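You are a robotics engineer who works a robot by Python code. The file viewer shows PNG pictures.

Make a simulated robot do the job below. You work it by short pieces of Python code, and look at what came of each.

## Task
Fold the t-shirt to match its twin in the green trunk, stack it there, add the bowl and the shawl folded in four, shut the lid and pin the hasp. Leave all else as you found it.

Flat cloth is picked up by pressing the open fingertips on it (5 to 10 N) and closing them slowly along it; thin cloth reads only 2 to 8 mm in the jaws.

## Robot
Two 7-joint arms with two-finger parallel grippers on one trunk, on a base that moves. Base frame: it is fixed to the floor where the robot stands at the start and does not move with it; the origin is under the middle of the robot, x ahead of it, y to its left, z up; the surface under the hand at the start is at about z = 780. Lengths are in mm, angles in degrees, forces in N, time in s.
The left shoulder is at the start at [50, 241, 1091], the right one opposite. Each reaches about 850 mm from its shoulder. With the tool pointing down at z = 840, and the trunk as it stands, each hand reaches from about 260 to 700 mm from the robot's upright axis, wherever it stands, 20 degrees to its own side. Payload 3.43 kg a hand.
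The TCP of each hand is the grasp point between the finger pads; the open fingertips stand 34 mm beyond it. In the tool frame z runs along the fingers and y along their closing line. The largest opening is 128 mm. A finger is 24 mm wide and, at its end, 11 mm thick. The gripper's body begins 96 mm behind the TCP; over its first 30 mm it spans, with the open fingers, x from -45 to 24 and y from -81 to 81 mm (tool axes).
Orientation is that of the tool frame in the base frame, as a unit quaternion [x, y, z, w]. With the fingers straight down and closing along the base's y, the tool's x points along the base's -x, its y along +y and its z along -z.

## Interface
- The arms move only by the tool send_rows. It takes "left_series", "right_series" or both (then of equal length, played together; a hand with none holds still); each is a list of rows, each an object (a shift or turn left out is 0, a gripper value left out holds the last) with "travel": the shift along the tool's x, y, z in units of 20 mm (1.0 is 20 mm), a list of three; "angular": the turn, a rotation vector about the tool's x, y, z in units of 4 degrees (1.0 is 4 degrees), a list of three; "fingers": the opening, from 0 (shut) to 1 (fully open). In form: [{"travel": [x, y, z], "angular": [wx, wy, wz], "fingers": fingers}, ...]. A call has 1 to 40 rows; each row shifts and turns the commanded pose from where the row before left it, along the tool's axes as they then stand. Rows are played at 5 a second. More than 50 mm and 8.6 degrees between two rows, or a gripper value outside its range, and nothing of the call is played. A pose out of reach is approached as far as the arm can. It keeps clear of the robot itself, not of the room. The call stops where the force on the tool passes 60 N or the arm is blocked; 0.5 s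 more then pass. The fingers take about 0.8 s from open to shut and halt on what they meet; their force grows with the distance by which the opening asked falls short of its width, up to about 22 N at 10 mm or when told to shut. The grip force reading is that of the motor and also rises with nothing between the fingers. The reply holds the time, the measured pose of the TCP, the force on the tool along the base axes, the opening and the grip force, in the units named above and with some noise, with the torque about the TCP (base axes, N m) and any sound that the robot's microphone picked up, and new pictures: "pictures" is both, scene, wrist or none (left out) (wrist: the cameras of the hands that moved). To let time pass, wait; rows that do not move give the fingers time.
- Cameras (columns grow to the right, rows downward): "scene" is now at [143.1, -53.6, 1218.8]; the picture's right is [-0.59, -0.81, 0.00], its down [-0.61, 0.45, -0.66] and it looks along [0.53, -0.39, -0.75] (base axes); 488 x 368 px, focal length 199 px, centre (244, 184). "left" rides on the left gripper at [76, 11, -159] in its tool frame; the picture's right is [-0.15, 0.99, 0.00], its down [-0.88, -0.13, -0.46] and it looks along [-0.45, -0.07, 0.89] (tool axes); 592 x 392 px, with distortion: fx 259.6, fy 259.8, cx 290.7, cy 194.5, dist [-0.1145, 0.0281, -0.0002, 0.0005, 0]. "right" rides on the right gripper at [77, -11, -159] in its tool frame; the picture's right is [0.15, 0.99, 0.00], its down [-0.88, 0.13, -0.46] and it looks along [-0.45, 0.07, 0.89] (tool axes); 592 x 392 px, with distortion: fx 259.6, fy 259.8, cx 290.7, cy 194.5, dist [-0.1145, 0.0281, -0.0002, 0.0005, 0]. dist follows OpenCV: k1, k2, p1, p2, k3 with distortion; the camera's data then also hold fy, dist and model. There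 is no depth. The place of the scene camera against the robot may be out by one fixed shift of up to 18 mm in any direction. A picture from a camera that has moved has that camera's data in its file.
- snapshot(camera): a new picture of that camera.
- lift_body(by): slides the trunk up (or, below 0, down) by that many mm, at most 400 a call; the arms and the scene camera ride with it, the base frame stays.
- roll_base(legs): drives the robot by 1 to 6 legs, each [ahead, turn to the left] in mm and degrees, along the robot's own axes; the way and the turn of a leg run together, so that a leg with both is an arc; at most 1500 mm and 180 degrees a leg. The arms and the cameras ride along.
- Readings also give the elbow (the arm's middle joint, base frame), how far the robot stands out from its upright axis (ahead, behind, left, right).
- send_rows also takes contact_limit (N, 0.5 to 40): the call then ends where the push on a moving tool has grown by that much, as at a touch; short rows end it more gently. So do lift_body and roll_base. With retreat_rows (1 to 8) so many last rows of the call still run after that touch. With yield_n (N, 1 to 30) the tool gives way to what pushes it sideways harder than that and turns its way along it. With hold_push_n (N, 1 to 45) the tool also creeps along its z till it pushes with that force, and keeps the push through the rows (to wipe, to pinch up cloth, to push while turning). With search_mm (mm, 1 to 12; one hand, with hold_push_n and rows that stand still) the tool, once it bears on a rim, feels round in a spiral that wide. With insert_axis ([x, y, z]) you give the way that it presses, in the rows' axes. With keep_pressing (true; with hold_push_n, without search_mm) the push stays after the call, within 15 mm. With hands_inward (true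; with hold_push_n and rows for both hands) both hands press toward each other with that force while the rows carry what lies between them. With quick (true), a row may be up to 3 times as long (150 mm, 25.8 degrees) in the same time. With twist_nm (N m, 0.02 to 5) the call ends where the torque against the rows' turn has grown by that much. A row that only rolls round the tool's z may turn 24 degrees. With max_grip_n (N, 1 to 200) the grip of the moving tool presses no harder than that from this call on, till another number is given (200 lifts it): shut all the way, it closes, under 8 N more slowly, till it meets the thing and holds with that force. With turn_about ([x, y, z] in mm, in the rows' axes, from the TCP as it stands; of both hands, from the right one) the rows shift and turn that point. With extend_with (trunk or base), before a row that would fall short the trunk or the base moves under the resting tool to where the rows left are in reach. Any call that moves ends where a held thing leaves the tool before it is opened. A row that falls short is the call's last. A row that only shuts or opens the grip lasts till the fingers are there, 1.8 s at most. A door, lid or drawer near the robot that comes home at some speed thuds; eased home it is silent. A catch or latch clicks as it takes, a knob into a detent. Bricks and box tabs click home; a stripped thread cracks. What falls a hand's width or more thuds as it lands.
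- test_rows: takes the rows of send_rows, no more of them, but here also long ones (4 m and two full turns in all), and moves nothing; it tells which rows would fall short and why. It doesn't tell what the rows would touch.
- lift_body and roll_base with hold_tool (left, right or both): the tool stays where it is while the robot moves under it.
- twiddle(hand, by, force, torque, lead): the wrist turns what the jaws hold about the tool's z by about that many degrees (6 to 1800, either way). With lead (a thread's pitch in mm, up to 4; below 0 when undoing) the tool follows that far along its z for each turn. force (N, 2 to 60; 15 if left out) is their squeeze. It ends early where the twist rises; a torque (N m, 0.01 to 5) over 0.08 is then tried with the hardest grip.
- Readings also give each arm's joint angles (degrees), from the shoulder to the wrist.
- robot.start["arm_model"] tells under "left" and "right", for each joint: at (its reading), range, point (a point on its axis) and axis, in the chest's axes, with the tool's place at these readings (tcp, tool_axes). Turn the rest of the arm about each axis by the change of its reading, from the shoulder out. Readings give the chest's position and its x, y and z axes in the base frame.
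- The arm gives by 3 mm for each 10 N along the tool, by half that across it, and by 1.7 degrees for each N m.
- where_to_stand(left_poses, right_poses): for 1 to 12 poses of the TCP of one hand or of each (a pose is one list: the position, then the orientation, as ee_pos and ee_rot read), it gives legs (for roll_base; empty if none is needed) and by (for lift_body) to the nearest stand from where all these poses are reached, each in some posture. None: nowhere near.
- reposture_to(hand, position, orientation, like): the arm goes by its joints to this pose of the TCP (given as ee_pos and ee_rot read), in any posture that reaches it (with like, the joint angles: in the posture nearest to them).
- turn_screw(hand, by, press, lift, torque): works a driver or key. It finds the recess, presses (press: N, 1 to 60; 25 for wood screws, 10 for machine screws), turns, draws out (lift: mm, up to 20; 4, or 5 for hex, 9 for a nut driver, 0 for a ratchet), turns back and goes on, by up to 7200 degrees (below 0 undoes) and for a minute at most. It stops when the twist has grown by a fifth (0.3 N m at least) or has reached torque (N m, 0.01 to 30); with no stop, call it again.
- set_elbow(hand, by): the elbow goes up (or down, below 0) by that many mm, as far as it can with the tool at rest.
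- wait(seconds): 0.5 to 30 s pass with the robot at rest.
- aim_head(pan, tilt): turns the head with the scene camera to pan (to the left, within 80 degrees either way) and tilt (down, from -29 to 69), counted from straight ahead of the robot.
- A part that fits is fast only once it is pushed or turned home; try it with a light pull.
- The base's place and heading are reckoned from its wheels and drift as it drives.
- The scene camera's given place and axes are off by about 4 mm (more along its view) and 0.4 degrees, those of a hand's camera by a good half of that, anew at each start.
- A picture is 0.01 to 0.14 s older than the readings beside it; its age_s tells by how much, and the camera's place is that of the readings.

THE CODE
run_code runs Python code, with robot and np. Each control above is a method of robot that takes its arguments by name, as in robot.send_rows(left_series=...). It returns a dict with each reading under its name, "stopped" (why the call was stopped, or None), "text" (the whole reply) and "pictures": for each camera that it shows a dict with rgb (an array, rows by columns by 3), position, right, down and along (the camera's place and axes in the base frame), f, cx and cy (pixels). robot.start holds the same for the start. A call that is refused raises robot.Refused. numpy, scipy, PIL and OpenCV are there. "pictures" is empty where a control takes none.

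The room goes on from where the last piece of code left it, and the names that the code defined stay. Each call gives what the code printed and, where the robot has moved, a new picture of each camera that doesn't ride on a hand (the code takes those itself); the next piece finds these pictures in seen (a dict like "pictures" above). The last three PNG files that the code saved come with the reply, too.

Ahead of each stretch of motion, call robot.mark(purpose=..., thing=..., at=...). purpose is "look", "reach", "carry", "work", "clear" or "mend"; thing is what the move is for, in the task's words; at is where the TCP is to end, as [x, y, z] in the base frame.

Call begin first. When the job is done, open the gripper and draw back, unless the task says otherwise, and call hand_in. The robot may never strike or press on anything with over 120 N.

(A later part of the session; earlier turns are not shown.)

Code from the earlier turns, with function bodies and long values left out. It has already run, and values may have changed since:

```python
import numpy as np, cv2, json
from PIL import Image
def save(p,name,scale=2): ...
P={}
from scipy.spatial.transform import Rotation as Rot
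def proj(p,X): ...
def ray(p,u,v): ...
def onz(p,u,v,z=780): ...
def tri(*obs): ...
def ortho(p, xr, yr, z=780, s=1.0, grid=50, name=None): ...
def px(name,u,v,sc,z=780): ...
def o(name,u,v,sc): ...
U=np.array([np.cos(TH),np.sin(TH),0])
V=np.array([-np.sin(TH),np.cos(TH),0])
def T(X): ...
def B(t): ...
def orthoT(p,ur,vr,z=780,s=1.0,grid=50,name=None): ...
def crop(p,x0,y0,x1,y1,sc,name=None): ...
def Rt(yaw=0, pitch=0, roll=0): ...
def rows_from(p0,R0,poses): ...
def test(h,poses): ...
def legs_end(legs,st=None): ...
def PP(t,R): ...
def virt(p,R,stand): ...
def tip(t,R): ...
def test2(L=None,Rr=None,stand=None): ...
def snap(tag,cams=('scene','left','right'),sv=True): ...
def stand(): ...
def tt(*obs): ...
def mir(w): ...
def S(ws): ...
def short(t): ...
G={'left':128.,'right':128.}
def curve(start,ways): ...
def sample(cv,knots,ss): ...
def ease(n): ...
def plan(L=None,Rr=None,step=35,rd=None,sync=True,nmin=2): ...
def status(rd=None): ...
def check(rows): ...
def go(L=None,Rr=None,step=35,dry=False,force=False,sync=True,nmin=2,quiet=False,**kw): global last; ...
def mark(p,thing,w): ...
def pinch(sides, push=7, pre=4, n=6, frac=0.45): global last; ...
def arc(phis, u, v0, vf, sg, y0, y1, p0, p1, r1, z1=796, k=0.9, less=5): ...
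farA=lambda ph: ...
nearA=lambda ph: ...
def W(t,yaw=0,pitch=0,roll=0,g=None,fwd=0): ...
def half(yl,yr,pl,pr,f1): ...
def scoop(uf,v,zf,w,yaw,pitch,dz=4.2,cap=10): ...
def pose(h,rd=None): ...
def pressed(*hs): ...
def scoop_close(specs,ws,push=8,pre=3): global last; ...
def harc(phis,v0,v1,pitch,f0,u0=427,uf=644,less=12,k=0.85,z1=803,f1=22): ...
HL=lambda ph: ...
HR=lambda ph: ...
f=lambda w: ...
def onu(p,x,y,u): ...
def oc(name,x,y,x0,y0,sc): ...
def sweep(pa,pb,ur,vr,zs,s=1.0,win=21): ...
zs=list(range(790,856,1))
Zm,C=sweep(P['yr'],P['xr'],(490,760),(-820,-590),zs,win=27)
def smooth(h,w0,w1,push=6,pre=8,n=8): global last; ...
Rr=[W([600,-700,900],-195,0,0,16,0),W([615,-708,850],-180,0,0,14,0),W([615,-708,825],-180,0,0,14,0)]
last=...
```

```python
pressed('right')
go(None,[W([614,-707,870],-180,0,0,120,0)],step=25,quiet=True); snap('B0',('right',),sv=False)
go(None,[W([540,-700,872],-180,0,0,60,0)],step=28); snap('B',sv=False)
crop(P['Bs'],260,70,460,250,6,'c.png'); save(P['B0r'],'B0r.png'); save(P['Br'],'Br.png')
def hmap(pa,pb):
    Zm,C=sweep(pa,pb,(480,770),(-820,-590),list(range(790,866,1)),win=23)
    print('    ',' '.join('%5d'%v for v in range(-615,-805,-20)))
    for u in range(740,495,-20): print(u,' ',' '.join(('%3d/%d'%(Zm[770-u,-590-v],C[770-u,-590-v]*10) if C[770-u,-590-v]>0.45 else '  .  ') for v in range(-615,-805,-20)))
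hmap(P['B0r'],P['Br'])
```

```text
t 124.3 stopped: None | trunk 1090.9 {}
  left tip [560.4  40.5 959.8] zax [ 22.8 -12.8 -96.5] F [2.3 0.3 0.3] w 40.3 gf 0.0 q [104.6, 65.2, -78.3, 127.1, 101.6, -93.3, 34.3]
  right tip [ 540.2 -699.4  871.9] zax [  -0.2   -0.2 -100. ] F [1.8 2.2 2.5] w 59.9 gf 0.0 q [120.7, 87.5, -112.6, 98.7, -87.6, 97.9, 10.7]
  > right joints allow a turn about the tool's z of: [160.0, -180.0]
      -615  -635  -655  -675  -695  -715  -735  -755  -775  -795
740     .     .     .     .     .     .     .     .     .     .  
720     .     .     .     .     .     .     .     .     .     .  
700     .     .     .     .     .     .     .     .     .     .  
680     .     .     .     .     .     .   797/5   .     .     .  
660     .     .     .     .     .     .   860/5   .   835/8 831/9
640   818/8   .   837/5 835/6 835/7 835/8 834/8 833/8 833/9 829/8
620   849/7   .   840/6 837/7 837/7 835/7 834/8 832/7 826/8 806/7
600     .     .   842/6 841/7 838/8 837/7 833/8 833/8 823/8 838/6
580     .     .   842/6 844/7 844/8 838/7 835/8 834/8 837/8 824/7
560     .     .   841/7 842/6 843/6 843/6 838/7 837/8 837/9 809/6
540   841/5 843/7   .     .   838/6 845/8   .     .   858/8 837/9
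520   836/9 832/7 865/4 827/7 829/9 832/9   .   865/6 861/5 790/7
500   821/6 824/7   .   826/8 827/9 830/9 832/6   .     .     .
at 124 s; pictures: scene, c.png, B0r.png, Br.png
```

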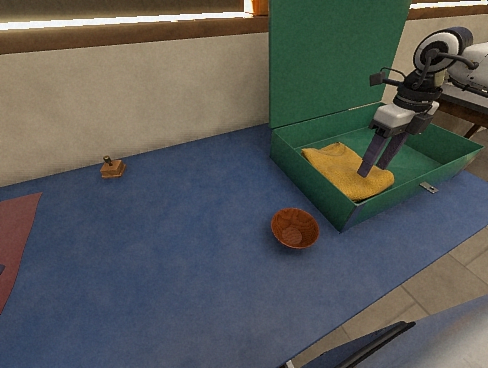

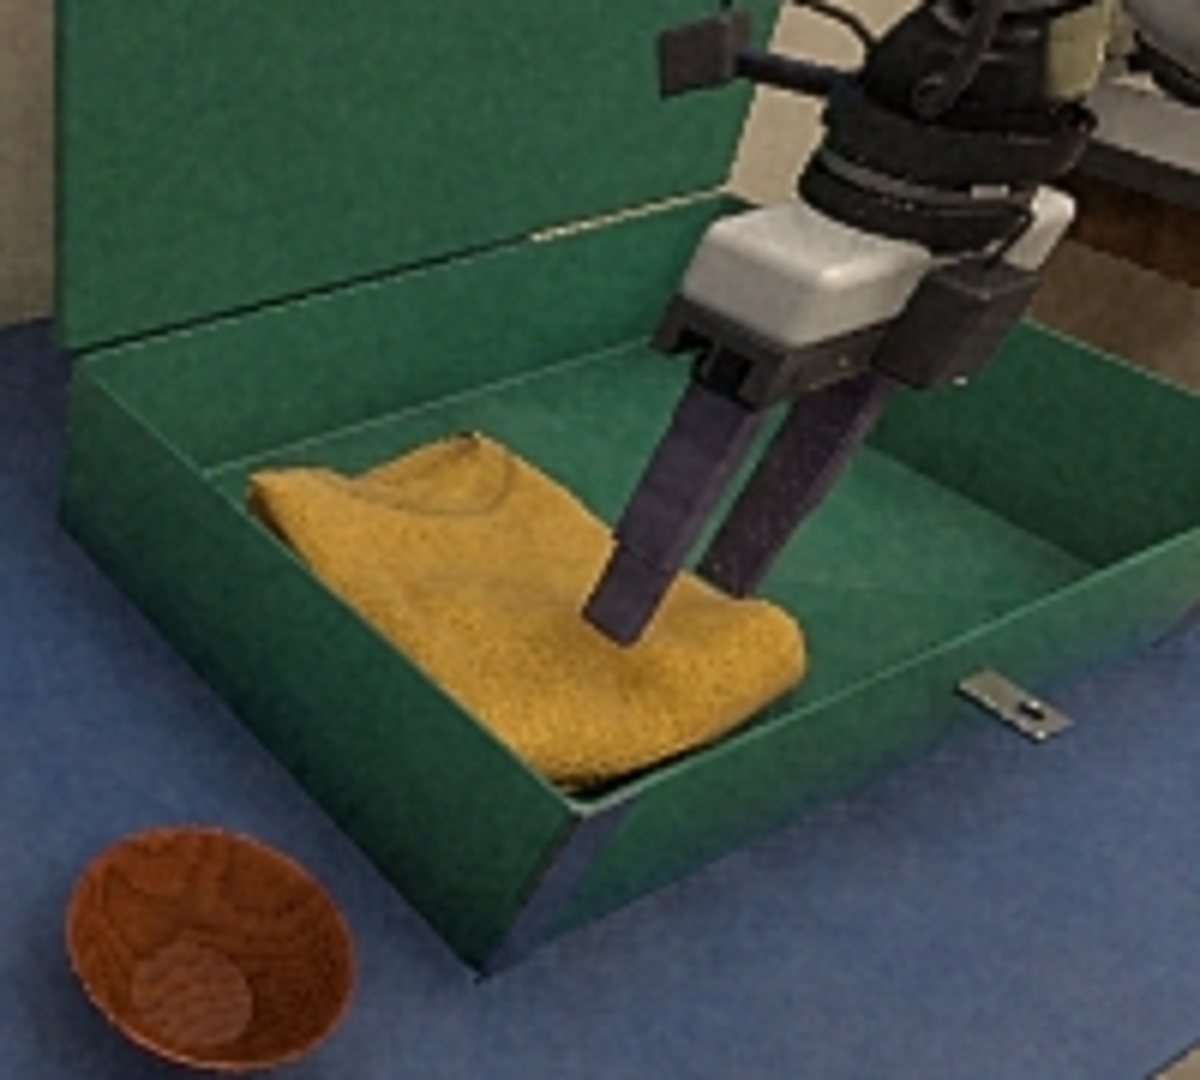

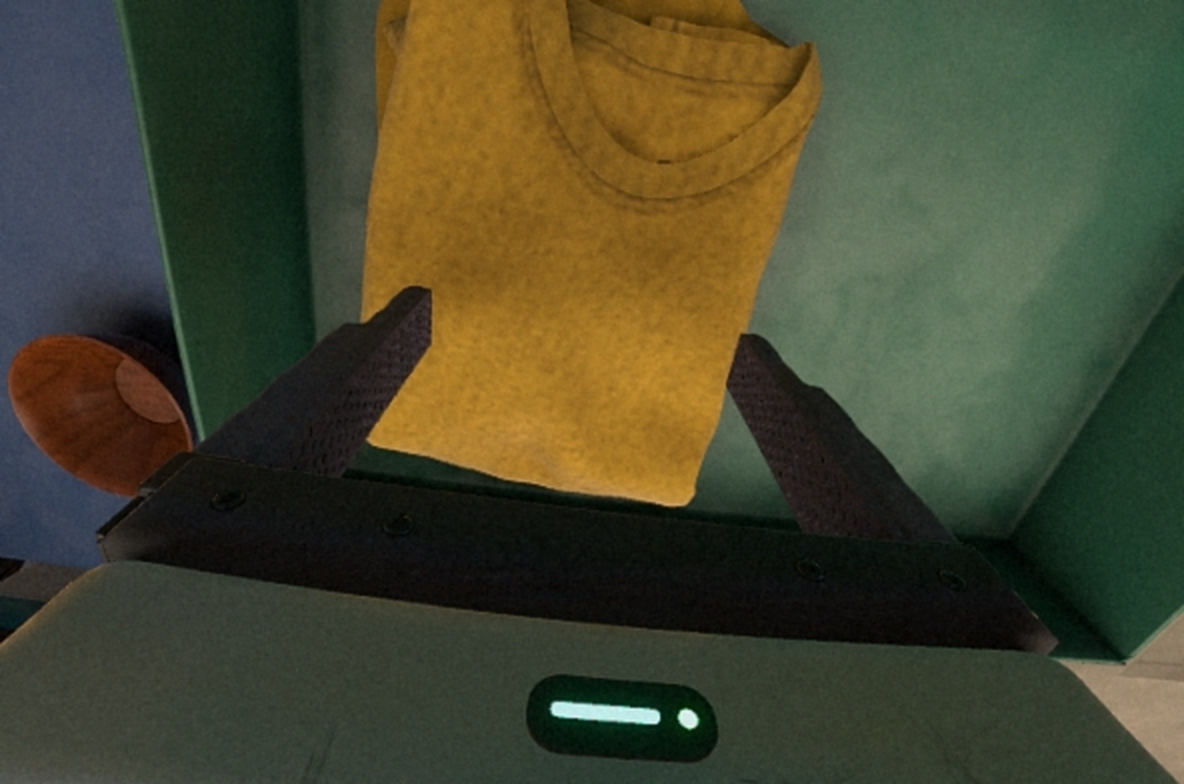

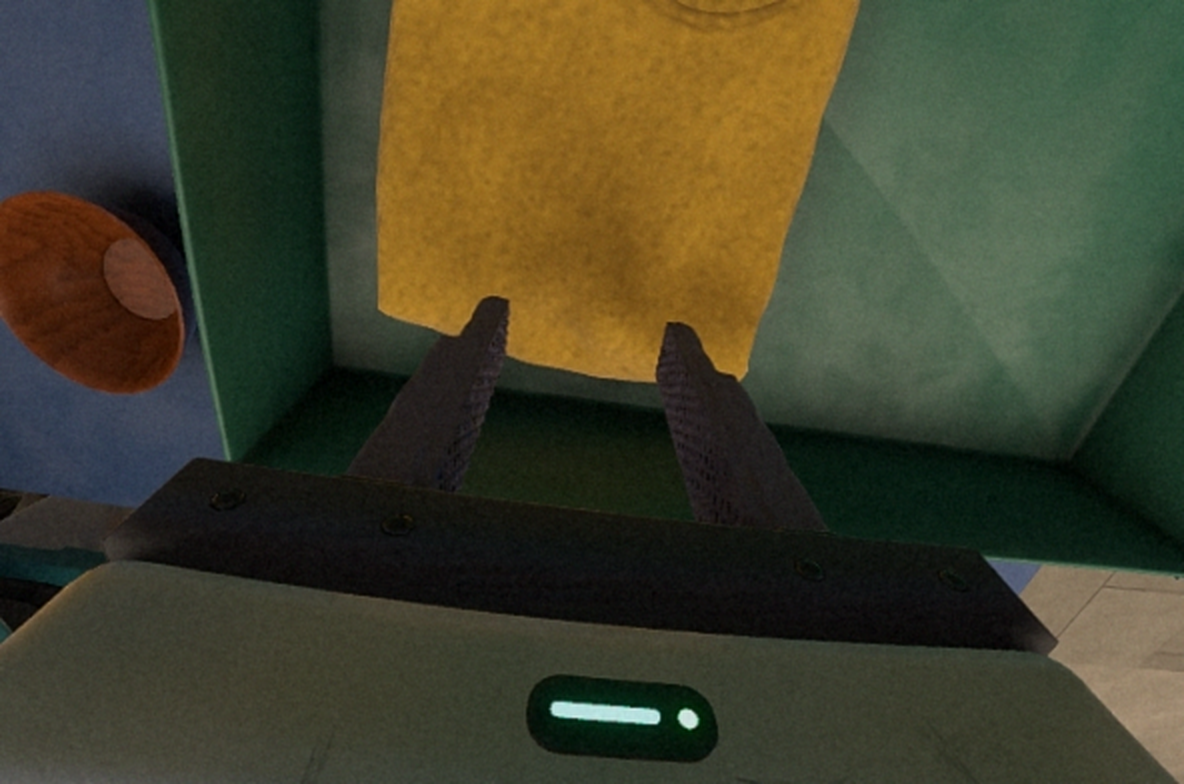

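```python
mark('work','press the folded t-shirt flat like its twin',W([532,-700,815],-180,0,0,60,0))
go(None,[W([532,-700,820],-180,0,0,60,0)],step=18,quiet=True)
smooth('right',60,126,push=9,pre=6,n=7)
pressed('right')
go(None,[W([534,-700,860],-180,0,0,126,0),W([590,-700,885],-180,0,0,126,0)],step=25,quiet=True); snap('C',sv=False)
crop(P['Cs'],260,70,460,250,6,'c.png'); save(P['Cr'],'Cr.png')
```

```text
t 128.9 stopped: None | trunk 1090.9 {}
  left tip [560.   41.1 959.8] zax [ 23.  -12.9 -96.5] F [2.2 0.2 0.2] w 40.3 gf 0.1 q [104.6, 65.2, -78.3, 127.1, 101.6, -93.3, 34.3]
  right tip [ 531.8 -698.9  816.1] zax [  -0.     0.2 -100. ] F [1.3 3.3 9.1] w 124.3 gf 0.1 q [114.2, 90.0, -115.2, 100.9, -90.0, 89.0, 10.2]
  > right joints allow a turn about the tool's z of: [160.0, -180.0]
at 132 s; pictures: scene, c.png, Cr.png
```

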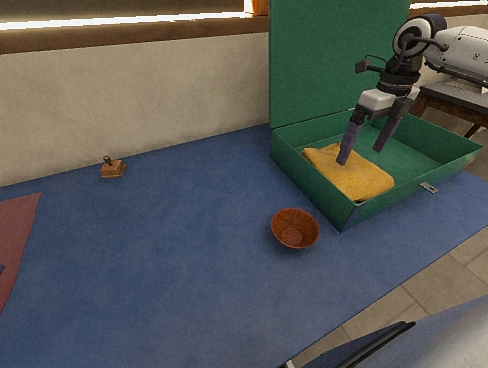

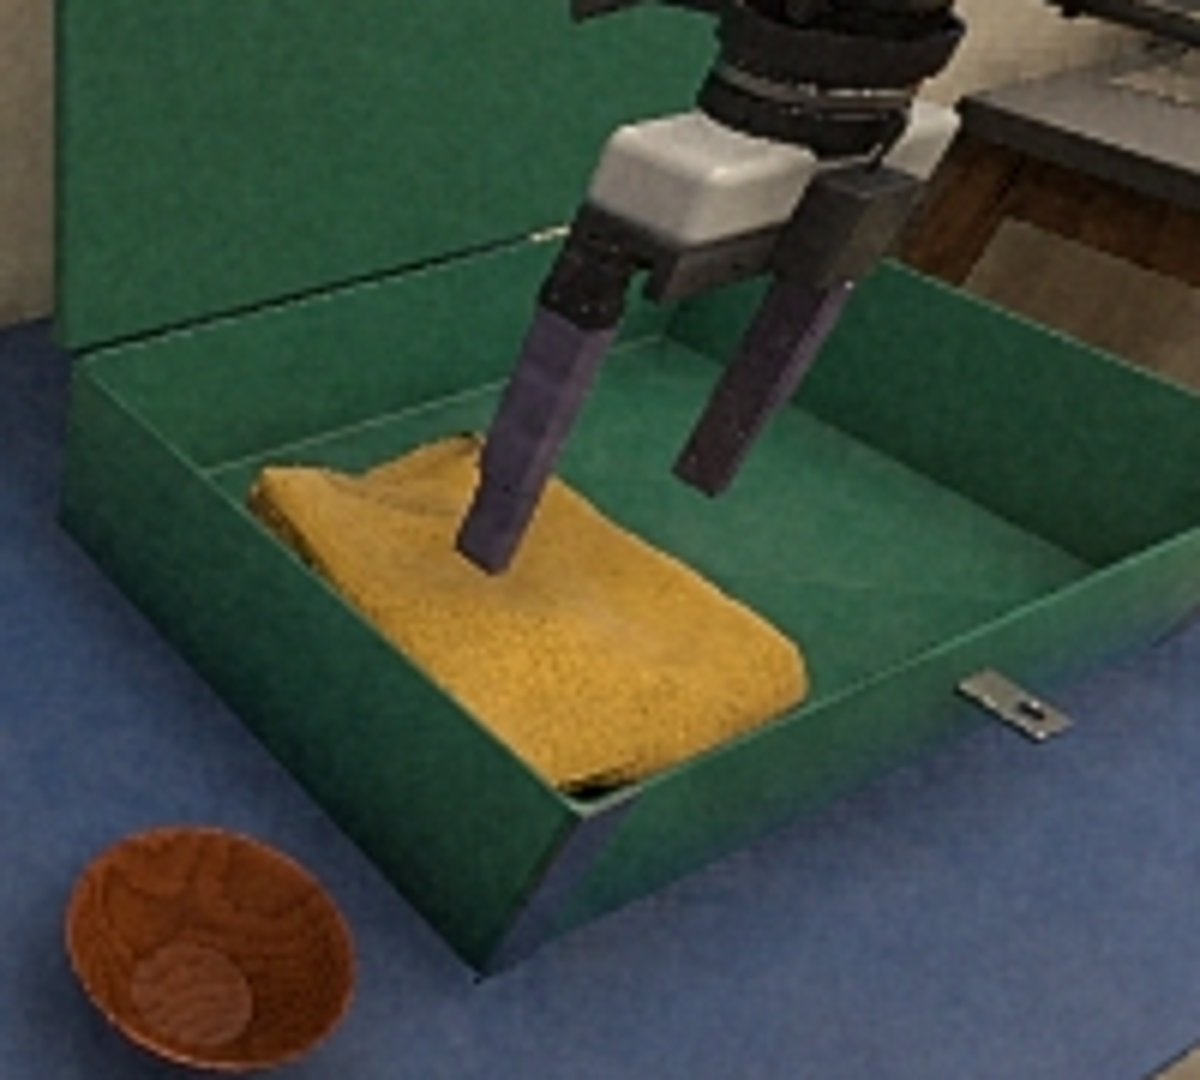

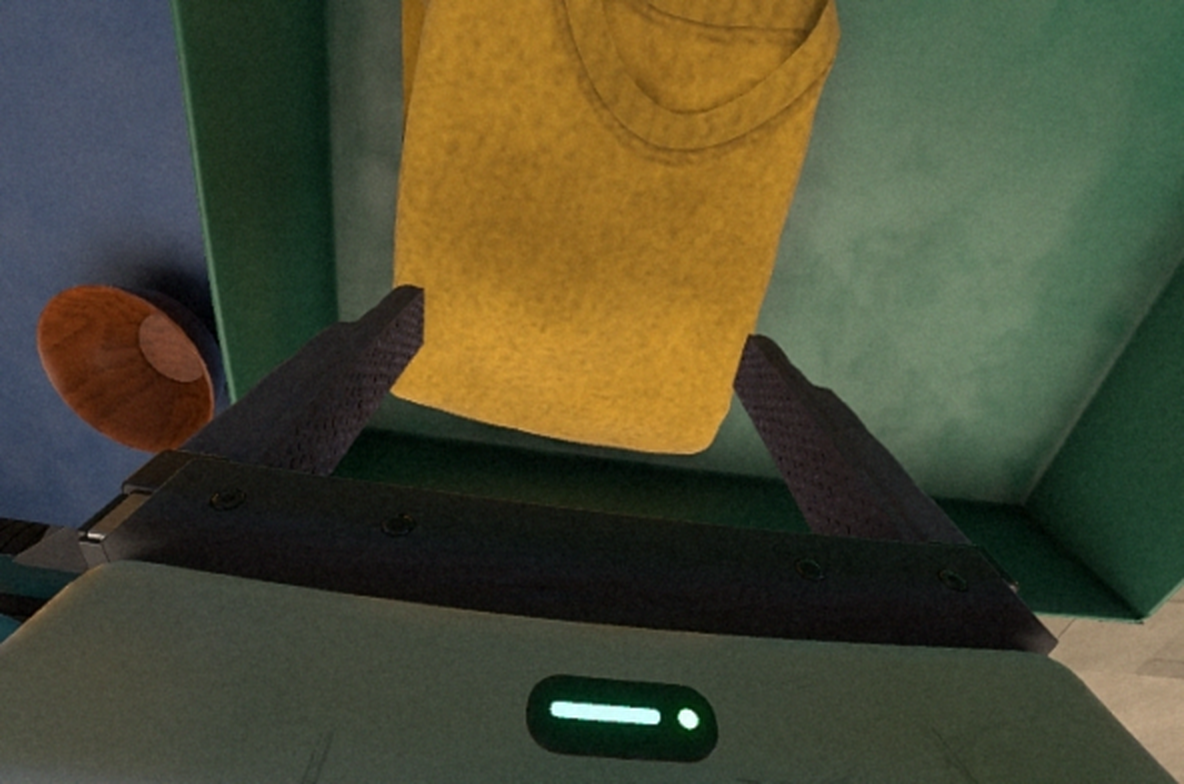

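```python
from scipy.optimize import least_squares
def contour(name,seed):
    im=P[name]['rgb'].astype(float); r,g,b=im[...,0],im[...,1],im[...,2]
    m=((r>1.25*g)&(r>1.2*b)&(r>35)&(g<0.62*r)).astype(np.uint8)
    m=cv2.morphologyEx(m,cv2.MORPH_CLOSE,np.ones((3,3),np.uint8))
    cs,_=cv2.findContours(m,cv2.RETR_EXTERNAL,cv2.CHAIN_APPROX_NONE)
    c=max([c for c in cs if cv2.pointPolygonTest(c,seed,True)>-3],key=cv2.contourArea)
    c=c[:,0].astype(float); cen=c.mean(0); d=c-cen
    return c+0.5*d/np.linalg.norm(d,axis=1)[:,None]
views={'fr':(140,170),'ar':(400,60),'Cr':(45,180),'B0r':(35,205),'Br':(30,150)}
rays={n:[ray(P[n],*q) for q in contour(n,s)[::3] if 2<q[0]<589 and 2<q[1]<389] for n,s in views.items()}
def res(x):
    out=[]
    for n,rs in rays.items():
        for o_,d in rs:
            X=o_+d*(x[2]-o_[2])/d[2]; out.append(np.hypot(X@U-x[0],X@V-x[1])-x[3])
    return np.array(out)
f=least_squares(res,[503,-440,825,55],loss='cauchy',f_scale=1.0); print(f.x,np.median(abs(f.fun)))
print('floor NR',T(px('Cr',1026,506,2,783)),T(px('Br',1070,460,2,783)),'rim NR',tt(o('Cr',1143,622,2),o('B0r',1128,662,2)),T(px('Cr',1143,622,2,891)))
print('floor NL',T(px('Br',333,368,2,783)),'rim NL',T(px('Br',229,457,2,891)))
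orthoT(P['Cr'],(430,800),(-1100,-500),z=832,s=2,name='o.png');
```

```text
[ 506.77995012 -438.73301629  822.86105042   54.91743593] 1.0381893127426736
floor NR [  462.8 -1072.9   783. ] [  466.1 -1070.    783. ] rim NR (array([  456.1, -1075.7,   886.4]), array([0.5, 0.5])) [  461.3 -1065.5   891. ]
floor NL [ 465.3 -555.5  783. ] rim NL [ 473.7 -555.6  891. ]
at 132 s; pictures: o.png
```

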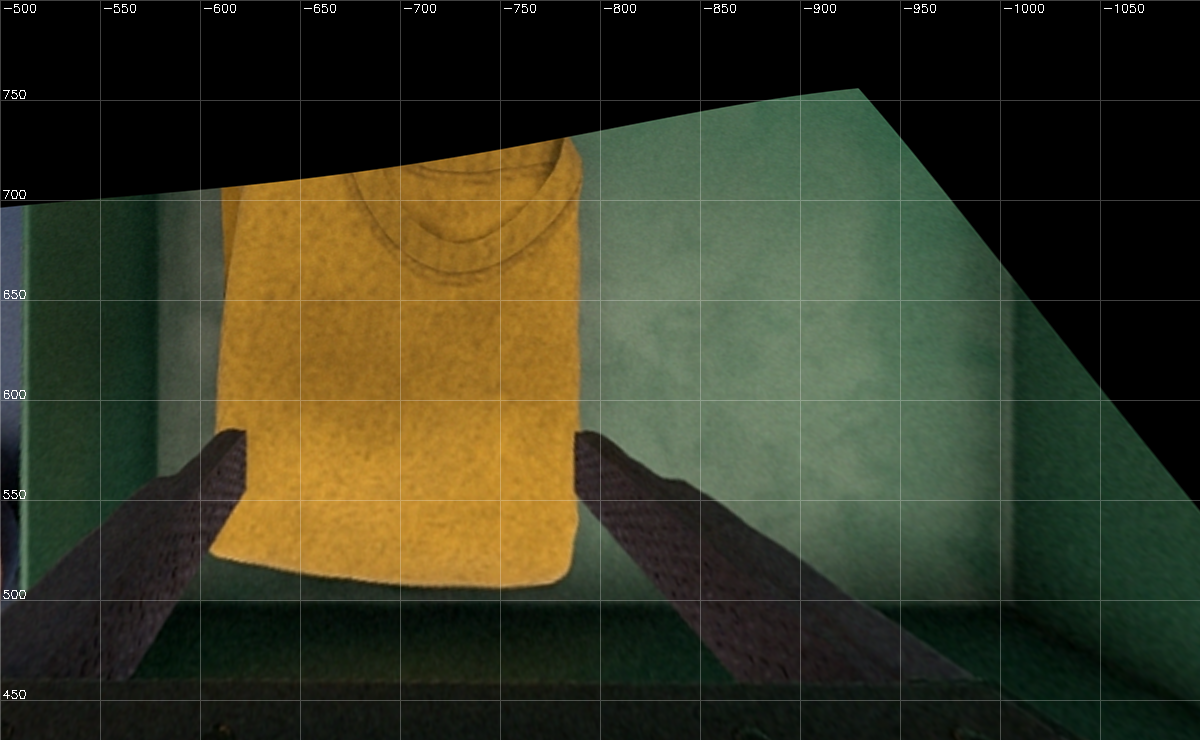

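```python
def C_(t,yaw=0,pitch=0,roll=0,g=None,fwd=0):   # pose given by the TCP
    R=Rot.from_rotvec(-np.radians(fwd)*V)*Rt(yaw,pitch,roll); return (B(t),R,g)
for pi in (20,25,30,35):
    print(pi,short(test2(None,[C_([520,-560,980],-120,pi),C_([506,-439,900],-90,pi),C_([506,-439,823],-90,pi),C_([520,-460,970],-90,pi),C_([560,-800,970],-90,pi),C_([570,-1003,930],-90,pi),C_([570,-1003,827],-90,pi)])))
```

```text
20 OK
25 OK
30 OK
35 OK
at 132 s; pictures: scene
```

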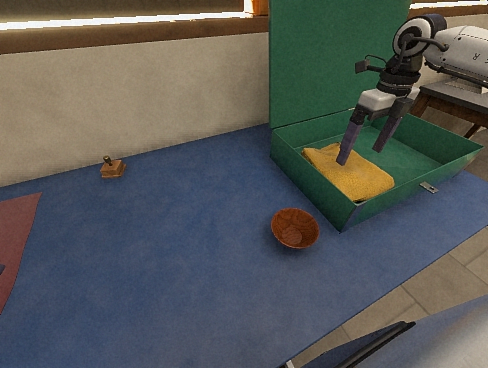

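```python
Rr=[C_([575,-660,960],-160,6,0,128),C_([530,-520,965],-110,17,0,128),C_([507,-425,915],-90,22,0,128),C_([506,-418,874],-90,22,0,128)]
mark('reach','bowl',C_([506,-437.5,825.7],-90,22))
if go(None,Rr,step=38): snap('D',('right',))
c=contour('Dr',(295,150)); X=np.array([T(onz(P['Dr'],*q,822.5)) for q in c[::2]])
f2=least_squares(lambda x:np.hypot(X[:,0]-x[0],X[:,1]-x[1])-x[2],[506,-439,55],loss='cauchy',f_scale=0.7); print(f2.x,np.median(abs(f2.fun)))
```

```text
t 135.1 stopped: None | trunk 1091.0 {}
  left tip [560.4  40.5 959.9] zax [ 23.  -12.9 -96.5] F [ 1.5 -0.1  0. ] w 40.3 gf 0.1 q [104.6, 65.2, -78.3, 127.1, 101.6, -93.3, 34.3]
  right tip [ 505.  -430.5  839.7] zax [  0.8 -38.  -92.5] F [0.6 4.1 3.2] w 126.2 gf 0.0 q [111.2, 40.0, -113.0, 128.2, -85.4, 95.3, -6.3]
  > right joints allow a turn about the tool's z of: [180.0, -160.0]
[ 507.05519144 -440.33021591   55.37312206] 0.3525124461722413
at 135 s; pictures: scene, Dr.png
```

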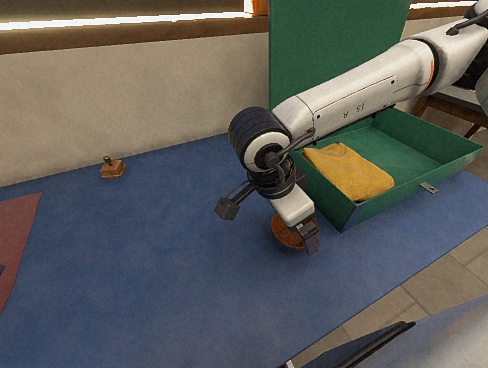

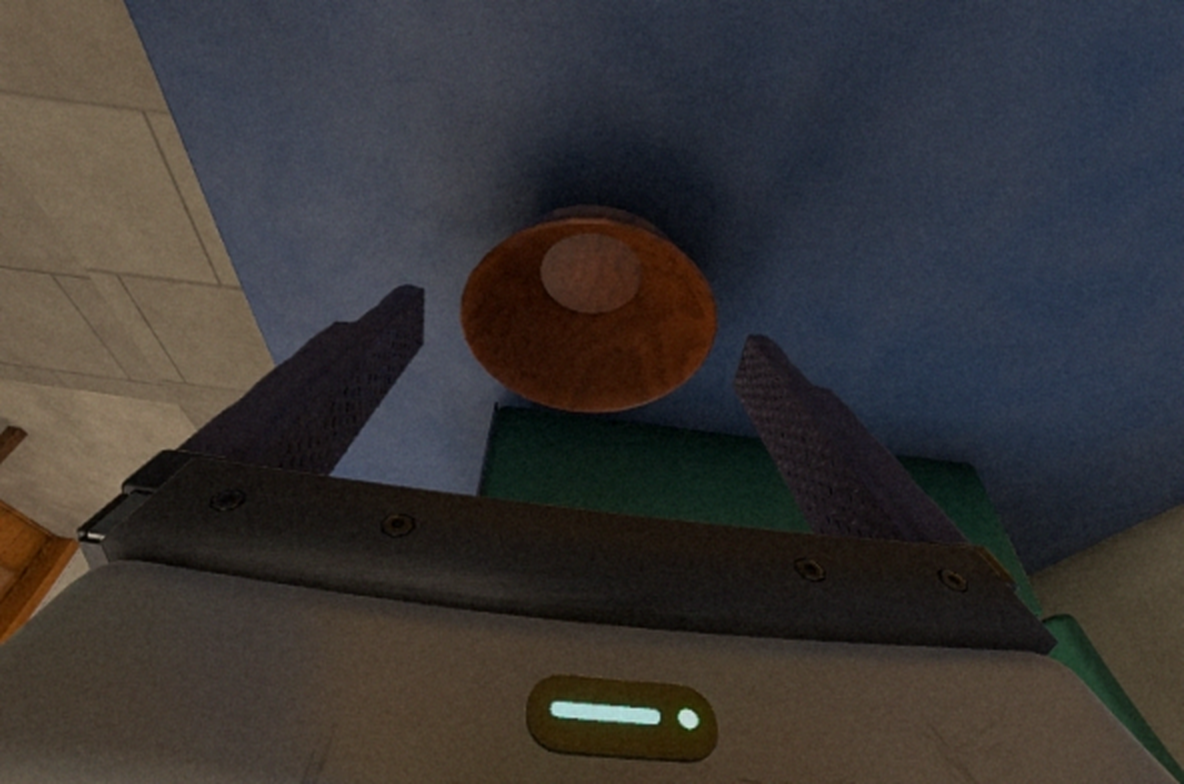

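```python
def grip(h,w,n=3,hold=2,**kw):
    global last
    w0=G[h]; rows=[{'travel':[0,0,0],'fingers':(w0+(w-w0)*(i+1)/n)/128} for i in range(n)]+[{'travel':[0,0,0],'fingers':w/128}]*hold
    last=robot.send_rows(**{h+'_series':rows},**kw); G[h]=float(w); status()
if go(None,[C_([507,-438.5,827],-90,22,0,128)],step=16,quiet=True):
    grip('right',92,n=3,hold=1)
    if 104<last['right_width']<114:
        mark('carry','bowl',C_([572,-1003,829],-90,22))
        go(None,[C_([508,-440,900],-90,22),C_([520,-490,965],-90,22)],step=28)
    snap('E',('right',))
```

```text
t 138.5 stopped: None | trunk 1090.9 {}
  left tip [560.4  40.5 959.8] zax [ 22.8 -12.8 -96.5] F [ 1.6 -0.2  0. ] w 40.3 gf 0.0 q [104.6, 65.2, -78.3, 127.1, 101.6, -93.3, 34.3]
  right tip [ 507.  -451.7  796.1] zax [ -0.4 -37.5 -92.7] F [1.7 4.9 4.6] w 108.8 gf 21.6 q [107.2, 42.9, -118.6, 127.8, -93.0, 91.1, -8.3]
  > right joints allow a turn about the tool's z of: [180.0, -160.0]
t 140.6 stopped: None | trunk 1090.7 {}
  left tip [560.4  40.6 960.1] zax [ 22.8 -12.8 -96.5] F [ 2.6 -0.4 -0.5] w 40.3 gf 0.2 q [104.7, 65.2, -78.3, 127.1, 101.6, -93.4, 34.3]
  right tip [ 519.7 -503.2  933.6] zax [  0.2 -37.4 -92.7] F [ 1.   3.9 -0.1] w 108.8 gf 21.7 q [126.8, 54.1, -112.6, 124.9, -77.8, 104.9, -25.7]
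  > right joints allow a turn about the tool's z of: [200.0, -140.0]
at 141 s; pictures: scene, Er.png
```

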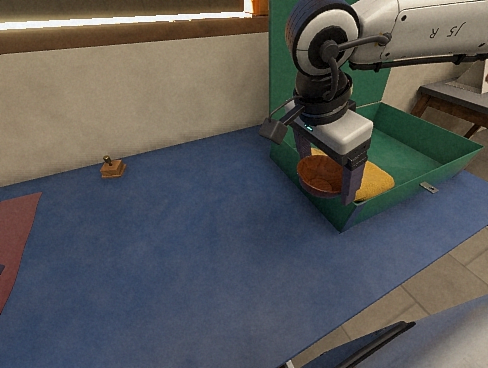

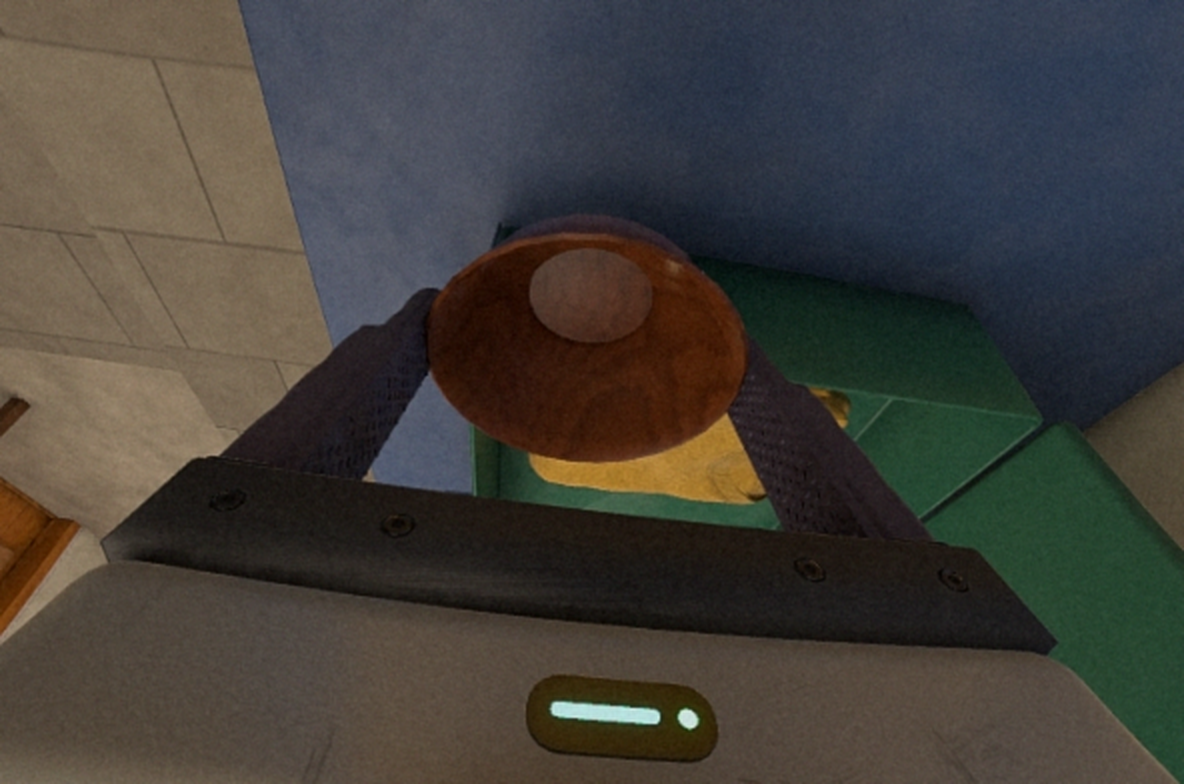

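```python
if go(None,[C_([540,-650,968],-90,22),C_([566,-880,955],-90,22),C_([572,-985,900],-90,22)],step=38): snap('F',('right',))
orthoT(P['Fr'],(430,850),(-1150,-750),z=783,s=2,name='o.png');
```

```text
t 144.2 stopped: None | trunk 1090.7 {}
  left tip [560.3  40.4 959.9] zax [ 23.  -12.9 -96.5] F [ 1.8 -0.6 -1.8] w 40.3 gf 0.1 q [104.7, 65.2, -78.3, 127.1, 101.6, -93.4, 34.3]
  right tip [ 573.1 -997.   867.5] zax [  0.3 -37.3 -92.8] F [-0.8  5.2  1.6] w 108.8 gf 22.1 q [109.2, 69.2, -120.1, 36.9, -94.6, 75.8, -122.1]
  > right joints allow a turn about the tool's z of: [290.0, -50.0]
at 144 s; pictures: scene, Fr.png, o.png
```

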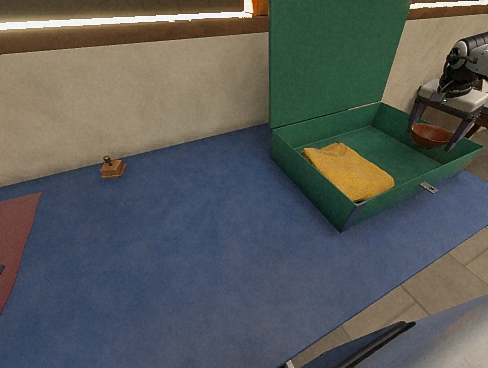

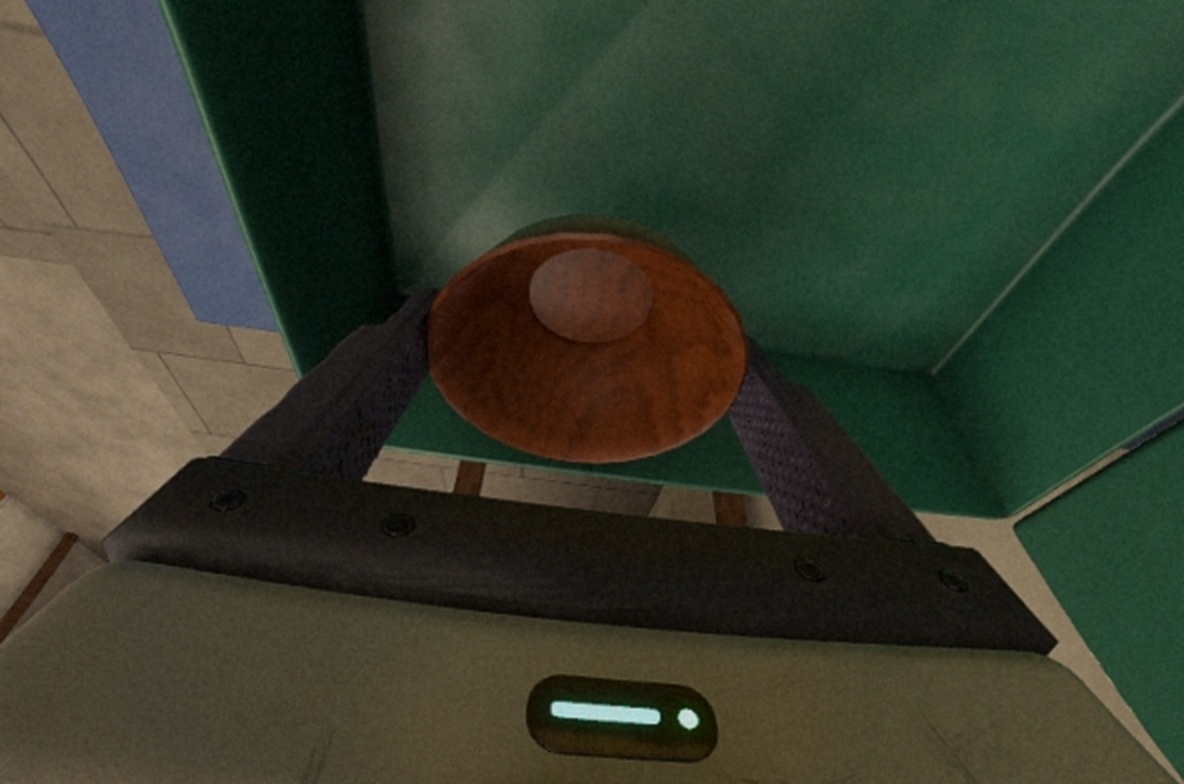

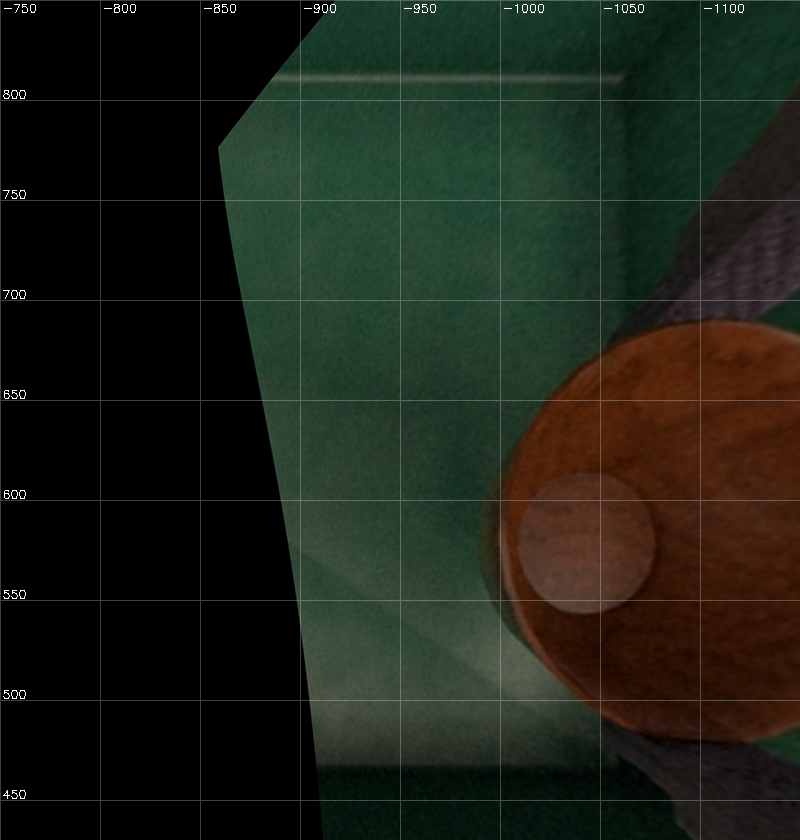

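```python
go(None,[C_([572,-997,842],-90,22)],step=20,quiet=True)
go(None,[C_([572,-997,824],-90,22)],step=3,contact_limit=5)
```

```text
t 147.5 stopped: stopped in row 7 (right hand): the force on the tool changed by as much as was asked; the commanded pose now lies on the row's line, as far along as the tool got | trunk 1090.7 {}
  left tip [560.2  40.7 959.7] zax [ 23.  -12.9 -96.5] F [ 0.9 -0.6 -1.2] w 40.3 gf 0.0 q [104.6, 65.2, -78.3, 127.1, 101.6, -93.4, 34.3]
  right tip [  571.5 -1009.7   801.8] zax [ -0.2 -37.6 -92.6] F [0.1 2.4 5.1] w 108.8 gf 22.5 q [94.3, 65.7, -117.5, 27.8, -86.2, 67.2, -125.5]
  > right joints allow a turn about the tool's z of: [290.0, -40.0]
  > stopped in row 7 (right hand): the force on the tool changed by as much as was asked; the commanded pose now lies on the row's line, as far along as the tool got
at 147 s; pictures: scene
```

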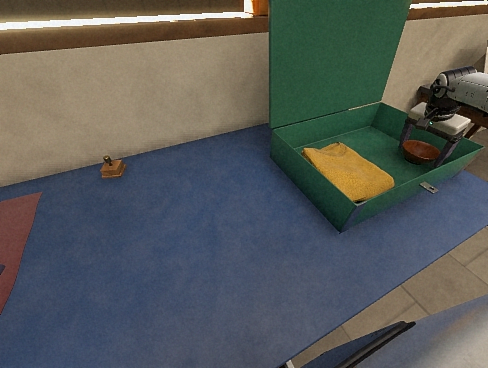

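```python
mark('clear','bowl',W([540,-420,960],0,20))
grip('right',128,n=1,hold=2)
go(None,[C_([572,-972,895],-90,22,0,128),C_([565,-900,975],-80,22,0,110)],step=35,quiet=True); snap('G',('right',))
go(None,[W([560,-650,980],-40,20,0,60),W([560,-400,965],0,20,0,34)],step=42)
snap('G',('scene',),sv=False); crop(P['Gs'],260,70,488,250,5,'c.png')
print('wall',T(px('s2',415,640,3,0)),T(px('s2',590,535,3,0)), 'leg',T(px('s2',668,751,3,0)),T(px('s2',684,738,3,0)))
for pi in (40,50,60):
    Lp=W([948,418,785],0,pi); Rp=W([948,178,785],0,pi)
    f=lambda w:list(map(float,w[0]))+list(map(float,w[1].as_quat()))
    w=robot.where_to_stand(left_poses=[f(Lp)],right_poses=[f(Rp)])
    print(pi,w['legs'],w['by'],legs_end(w['legs']) if w['legs'] is not None else None)
```

```text
t 148.6 stopped: None | trunk 1090.7 {}
  left tip [560.4  40.5 959.9] zax [ 23.  -12.9 -96.5] F [ 1.3 -0.7 -1.4] w 40.3 gf 0.1 q [104.7, 65.2, -78.3, 127.1, 101.6, -93.4, 34.3]
  right tip [  572.  -1009.8   800.8] zax [ -0.2 -37.6 -92.6] F [0.4 3.3 2.7] w 127.6 gf 0.1 q [94.1, 65.5, -117.5, 27.7, -86.1, 67.1, -125.5]
  > right joints allow a turn about the tool's z of: [290.0, -40.0]
t 154.4 stopped: None | trunk 1091.2 {}
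  left tip [560.4  40.3 959.9] zax [ 23.  -12.9 -96.5] F [ 1.5  0.3 -0.6] w 40.3 gf 0.1 q [104.6, 65.2, -78.3, 127.1, 101.5, -93.3, 34.3]
  right tip [ 559.5 -399.7  967.5] zax [ 34.2   0.3 -94. ] F [1.8 2.3 0. ] w 34.4 gf 0.1 q [129.3, 58.2, -103.2, 132.2, -80.1, 85.5, -108.1]
  > right joints allow a turn about the tool's z of: [280.0, -60.0]
wall [ 111.2 1080.8    0. ] [ 587.3 1044.6    0. ] leg [347.1 468.9   0. ] [388.4 465.4   0. ]
40 [[0.0, 61.7], [1107.4, 0.0], [0.0, -121.7]] 0.0 (array([701.4, 788.9]), np.float64(-60.5))
50 [[0.0, 61.7], [1107.4, 0.0], [0.0, -121.7]] 0.0 (array([701.4, 788.9]), np.float64(-60.5))
60 [[0.0, -90.0], [-375.0, 0.0], [0.0, 90.0]] 0.0 (array([171.4, 193.3]), np.float64(-0.5))
at 154 s; pictures: scene, Gr.png, c.png
```

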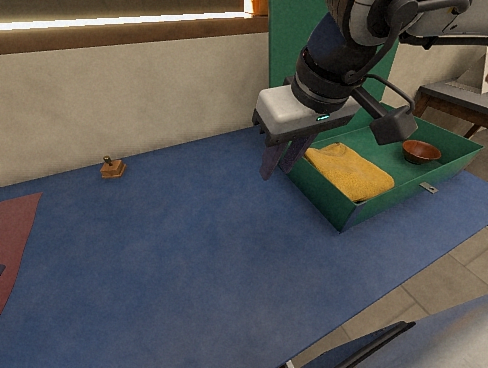

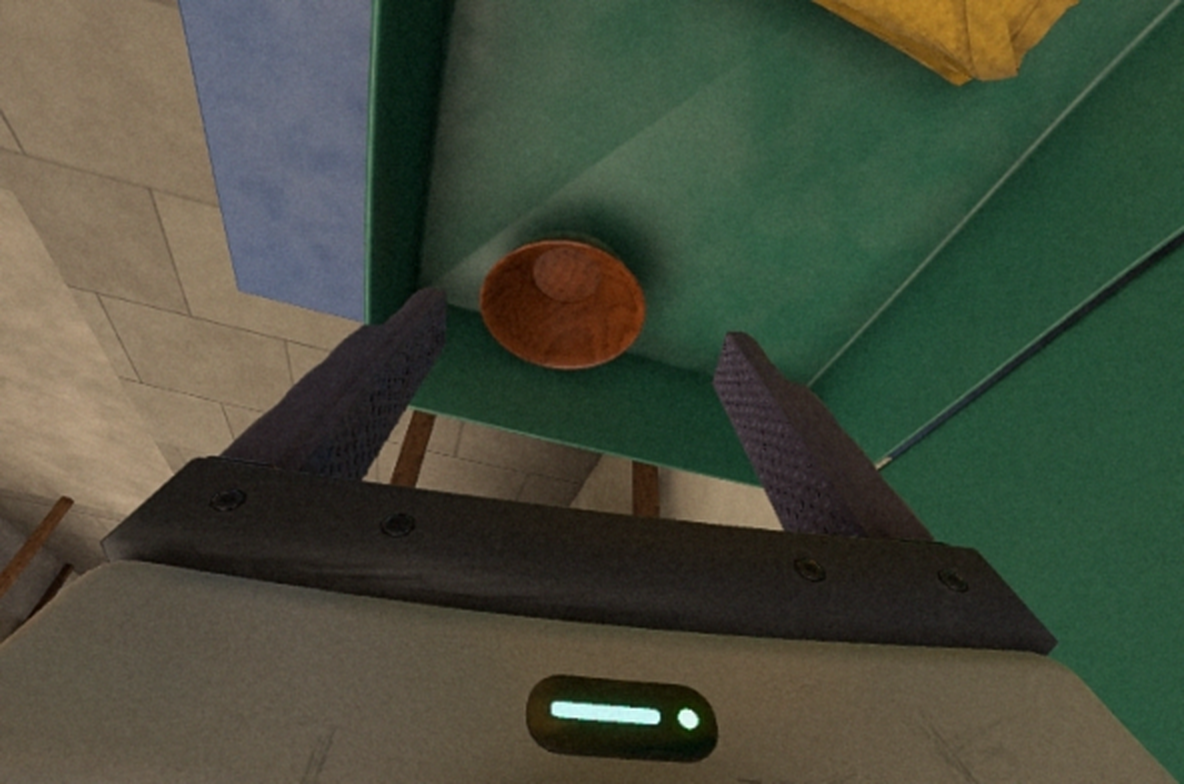

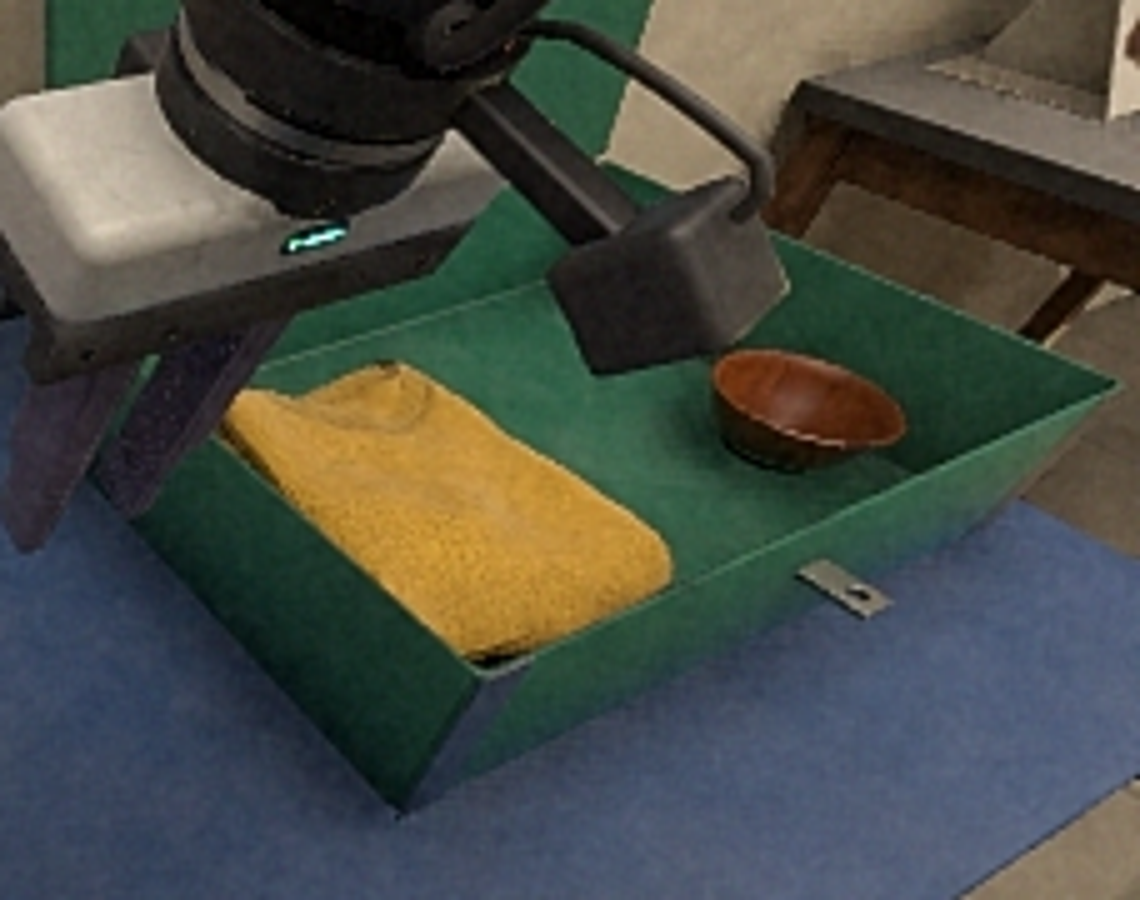

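```python
def up(ws,dz): return [(w[0]+np.array([0,0,dz]),)+tuple(w[1:]) for w in ws]
for st in ((170,190,0),(170,190,8)):
 for dz in (0,60):
  for pi in (40,45,50,55):
    L=[W([800,418,880],0,pi),W([950,418,789],0,pi)]; Rr=[W([800,178,880],15,pi),W([950,178,789],15,pi)]
    print(st,dz,pi,short(test2(up(L,dz),up(Rr,dz),st)))
```

```text
(170, 190, 0) 0 40 OK
(170, 190, 0) 0 45 OK
(170, 190, 0) 0 50 OK
(170, 190, 0) 0 55 OK
(170, 190, 0) 60 40 OK
(170, 190, 0) 60 45 OK
(170, 190, 0) 60 50 OK
(170, 190, 0) 60 55 OK
(170, 190, 8) 0 40 OK
(170, 190, 8) 0 45 OK
(170, 190, 8) 0 50 OK
(170, 190, 8) 0 55 OK
(170, 190, 8) 60 40 OK
(170, 190, 8) 60 45 OK
(170, 190, 8) 60 50 OK
(170, 190, 8) 60 55 OK
at 154 s; pictures: scene
```

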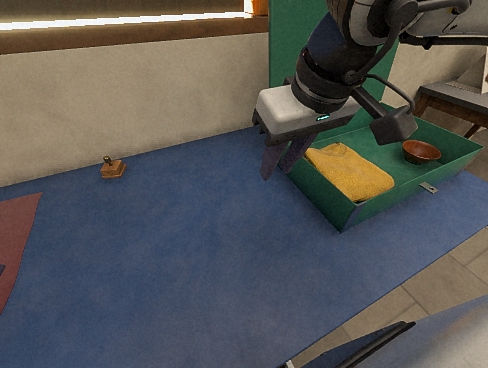

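```python
a=np.vstack([np.array(crop(P[n],0,0,592,70,2)) for n in ('br','dr','gl','fr','il')]); Image.fromarray(a).save('c.png')
for n,x,y in (('dr',430,60),('dr',262,30),('br',400,55),('gl',770,60),('fr',712,35),('br',590,80),('gl',600,80)):
    print(n,[T(px(n,x,y,2,z))-np.array([168,-182,0]) for z in (0,100,250)])
f=lambda w:list(map(float,w[0]))+list(map(float,w[1].as_quat()))
for v in (250,300,350,420,500):
    w=robot.where_to_stand(left_poses=[f(W([760,v+300,800],0,0))],right_poses=[f(W([760,v-300,800],0,0))])
    print(v,w['by'],legs_end(w['legs']) if w['legs'] is not None else None)
for v in (130,160):
  for pi in (35,40,45):
    L=[W([800,418,880],0,pi),W([950,418,789],0,pi)]; Rr=[W([800,178,880],15,pi),W([950,178,789],15,pi)]
    print(v,pi,short(test2(L,Rr,(168,v,0))))
```

```text
dr [array([-35. , 136.6,   0. ]), array([-12.3, 122.4, 100. ]), array([ 21.7, 101.1, 250. ])]
dr [array([ -28.2, -123.6,    0. ]), array([  -6.2, -112.2,  100. ]), array([ 26.8, -95.1, 250. ])]
br [array([ -61.6, -192.5,    0. ]), array([ -35.4, -159. ,  100. ]), array([   4. , -108.7,  250. ])]
gl [array([-53. , 197.9,   0. ]), array([-27.8, 163.5, 100. ]), array([ 10.1, 111.8, 250. ])]
fr [array([-136.2,  238.8,    0. ]), array([-100.7,  199.2,  100. ]), array([-47.4, 139.8, 250. ])]
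br [array([-64.9, 150.7,   0. ]), array([-38.4, 150.6, 100. ]), array([  1.5, 150.4, 250. ])]
gl [array([ -59.1, -107.5,    0. ]), array([ -33.3, -111.8,  100. ]), array([   5.4, -118.4,  250. ])]
250 0.0 (array([171.4, 193.3]), np.float64(-0.5))
300 0.0 (array([171.4, 193.3]), np.float64(-0.5))
350 -200.0 (array([550.8, 790.3]), np.float64(-0.5))
420 -200.0 (array([550.8, 790.3]), np.float64(-0.5))
500 -200.0 (array([550.8, 790.3]), np.float64(-15.5))
130 35 right row 2 (row 2: the arm would meet the robot's body; short by 34.0 mm and 0.0 
130 40 right row 2 (row 2: the arm is stretched; short by 15.0 mm and 0.0 
130 45 OK
160 35 right row 2 (row 2: the arm is stretched; short by 19.0 mm and 0.0 
160 40 OK
160 45 OK
at 154 s; pictures: scene, c.png
```

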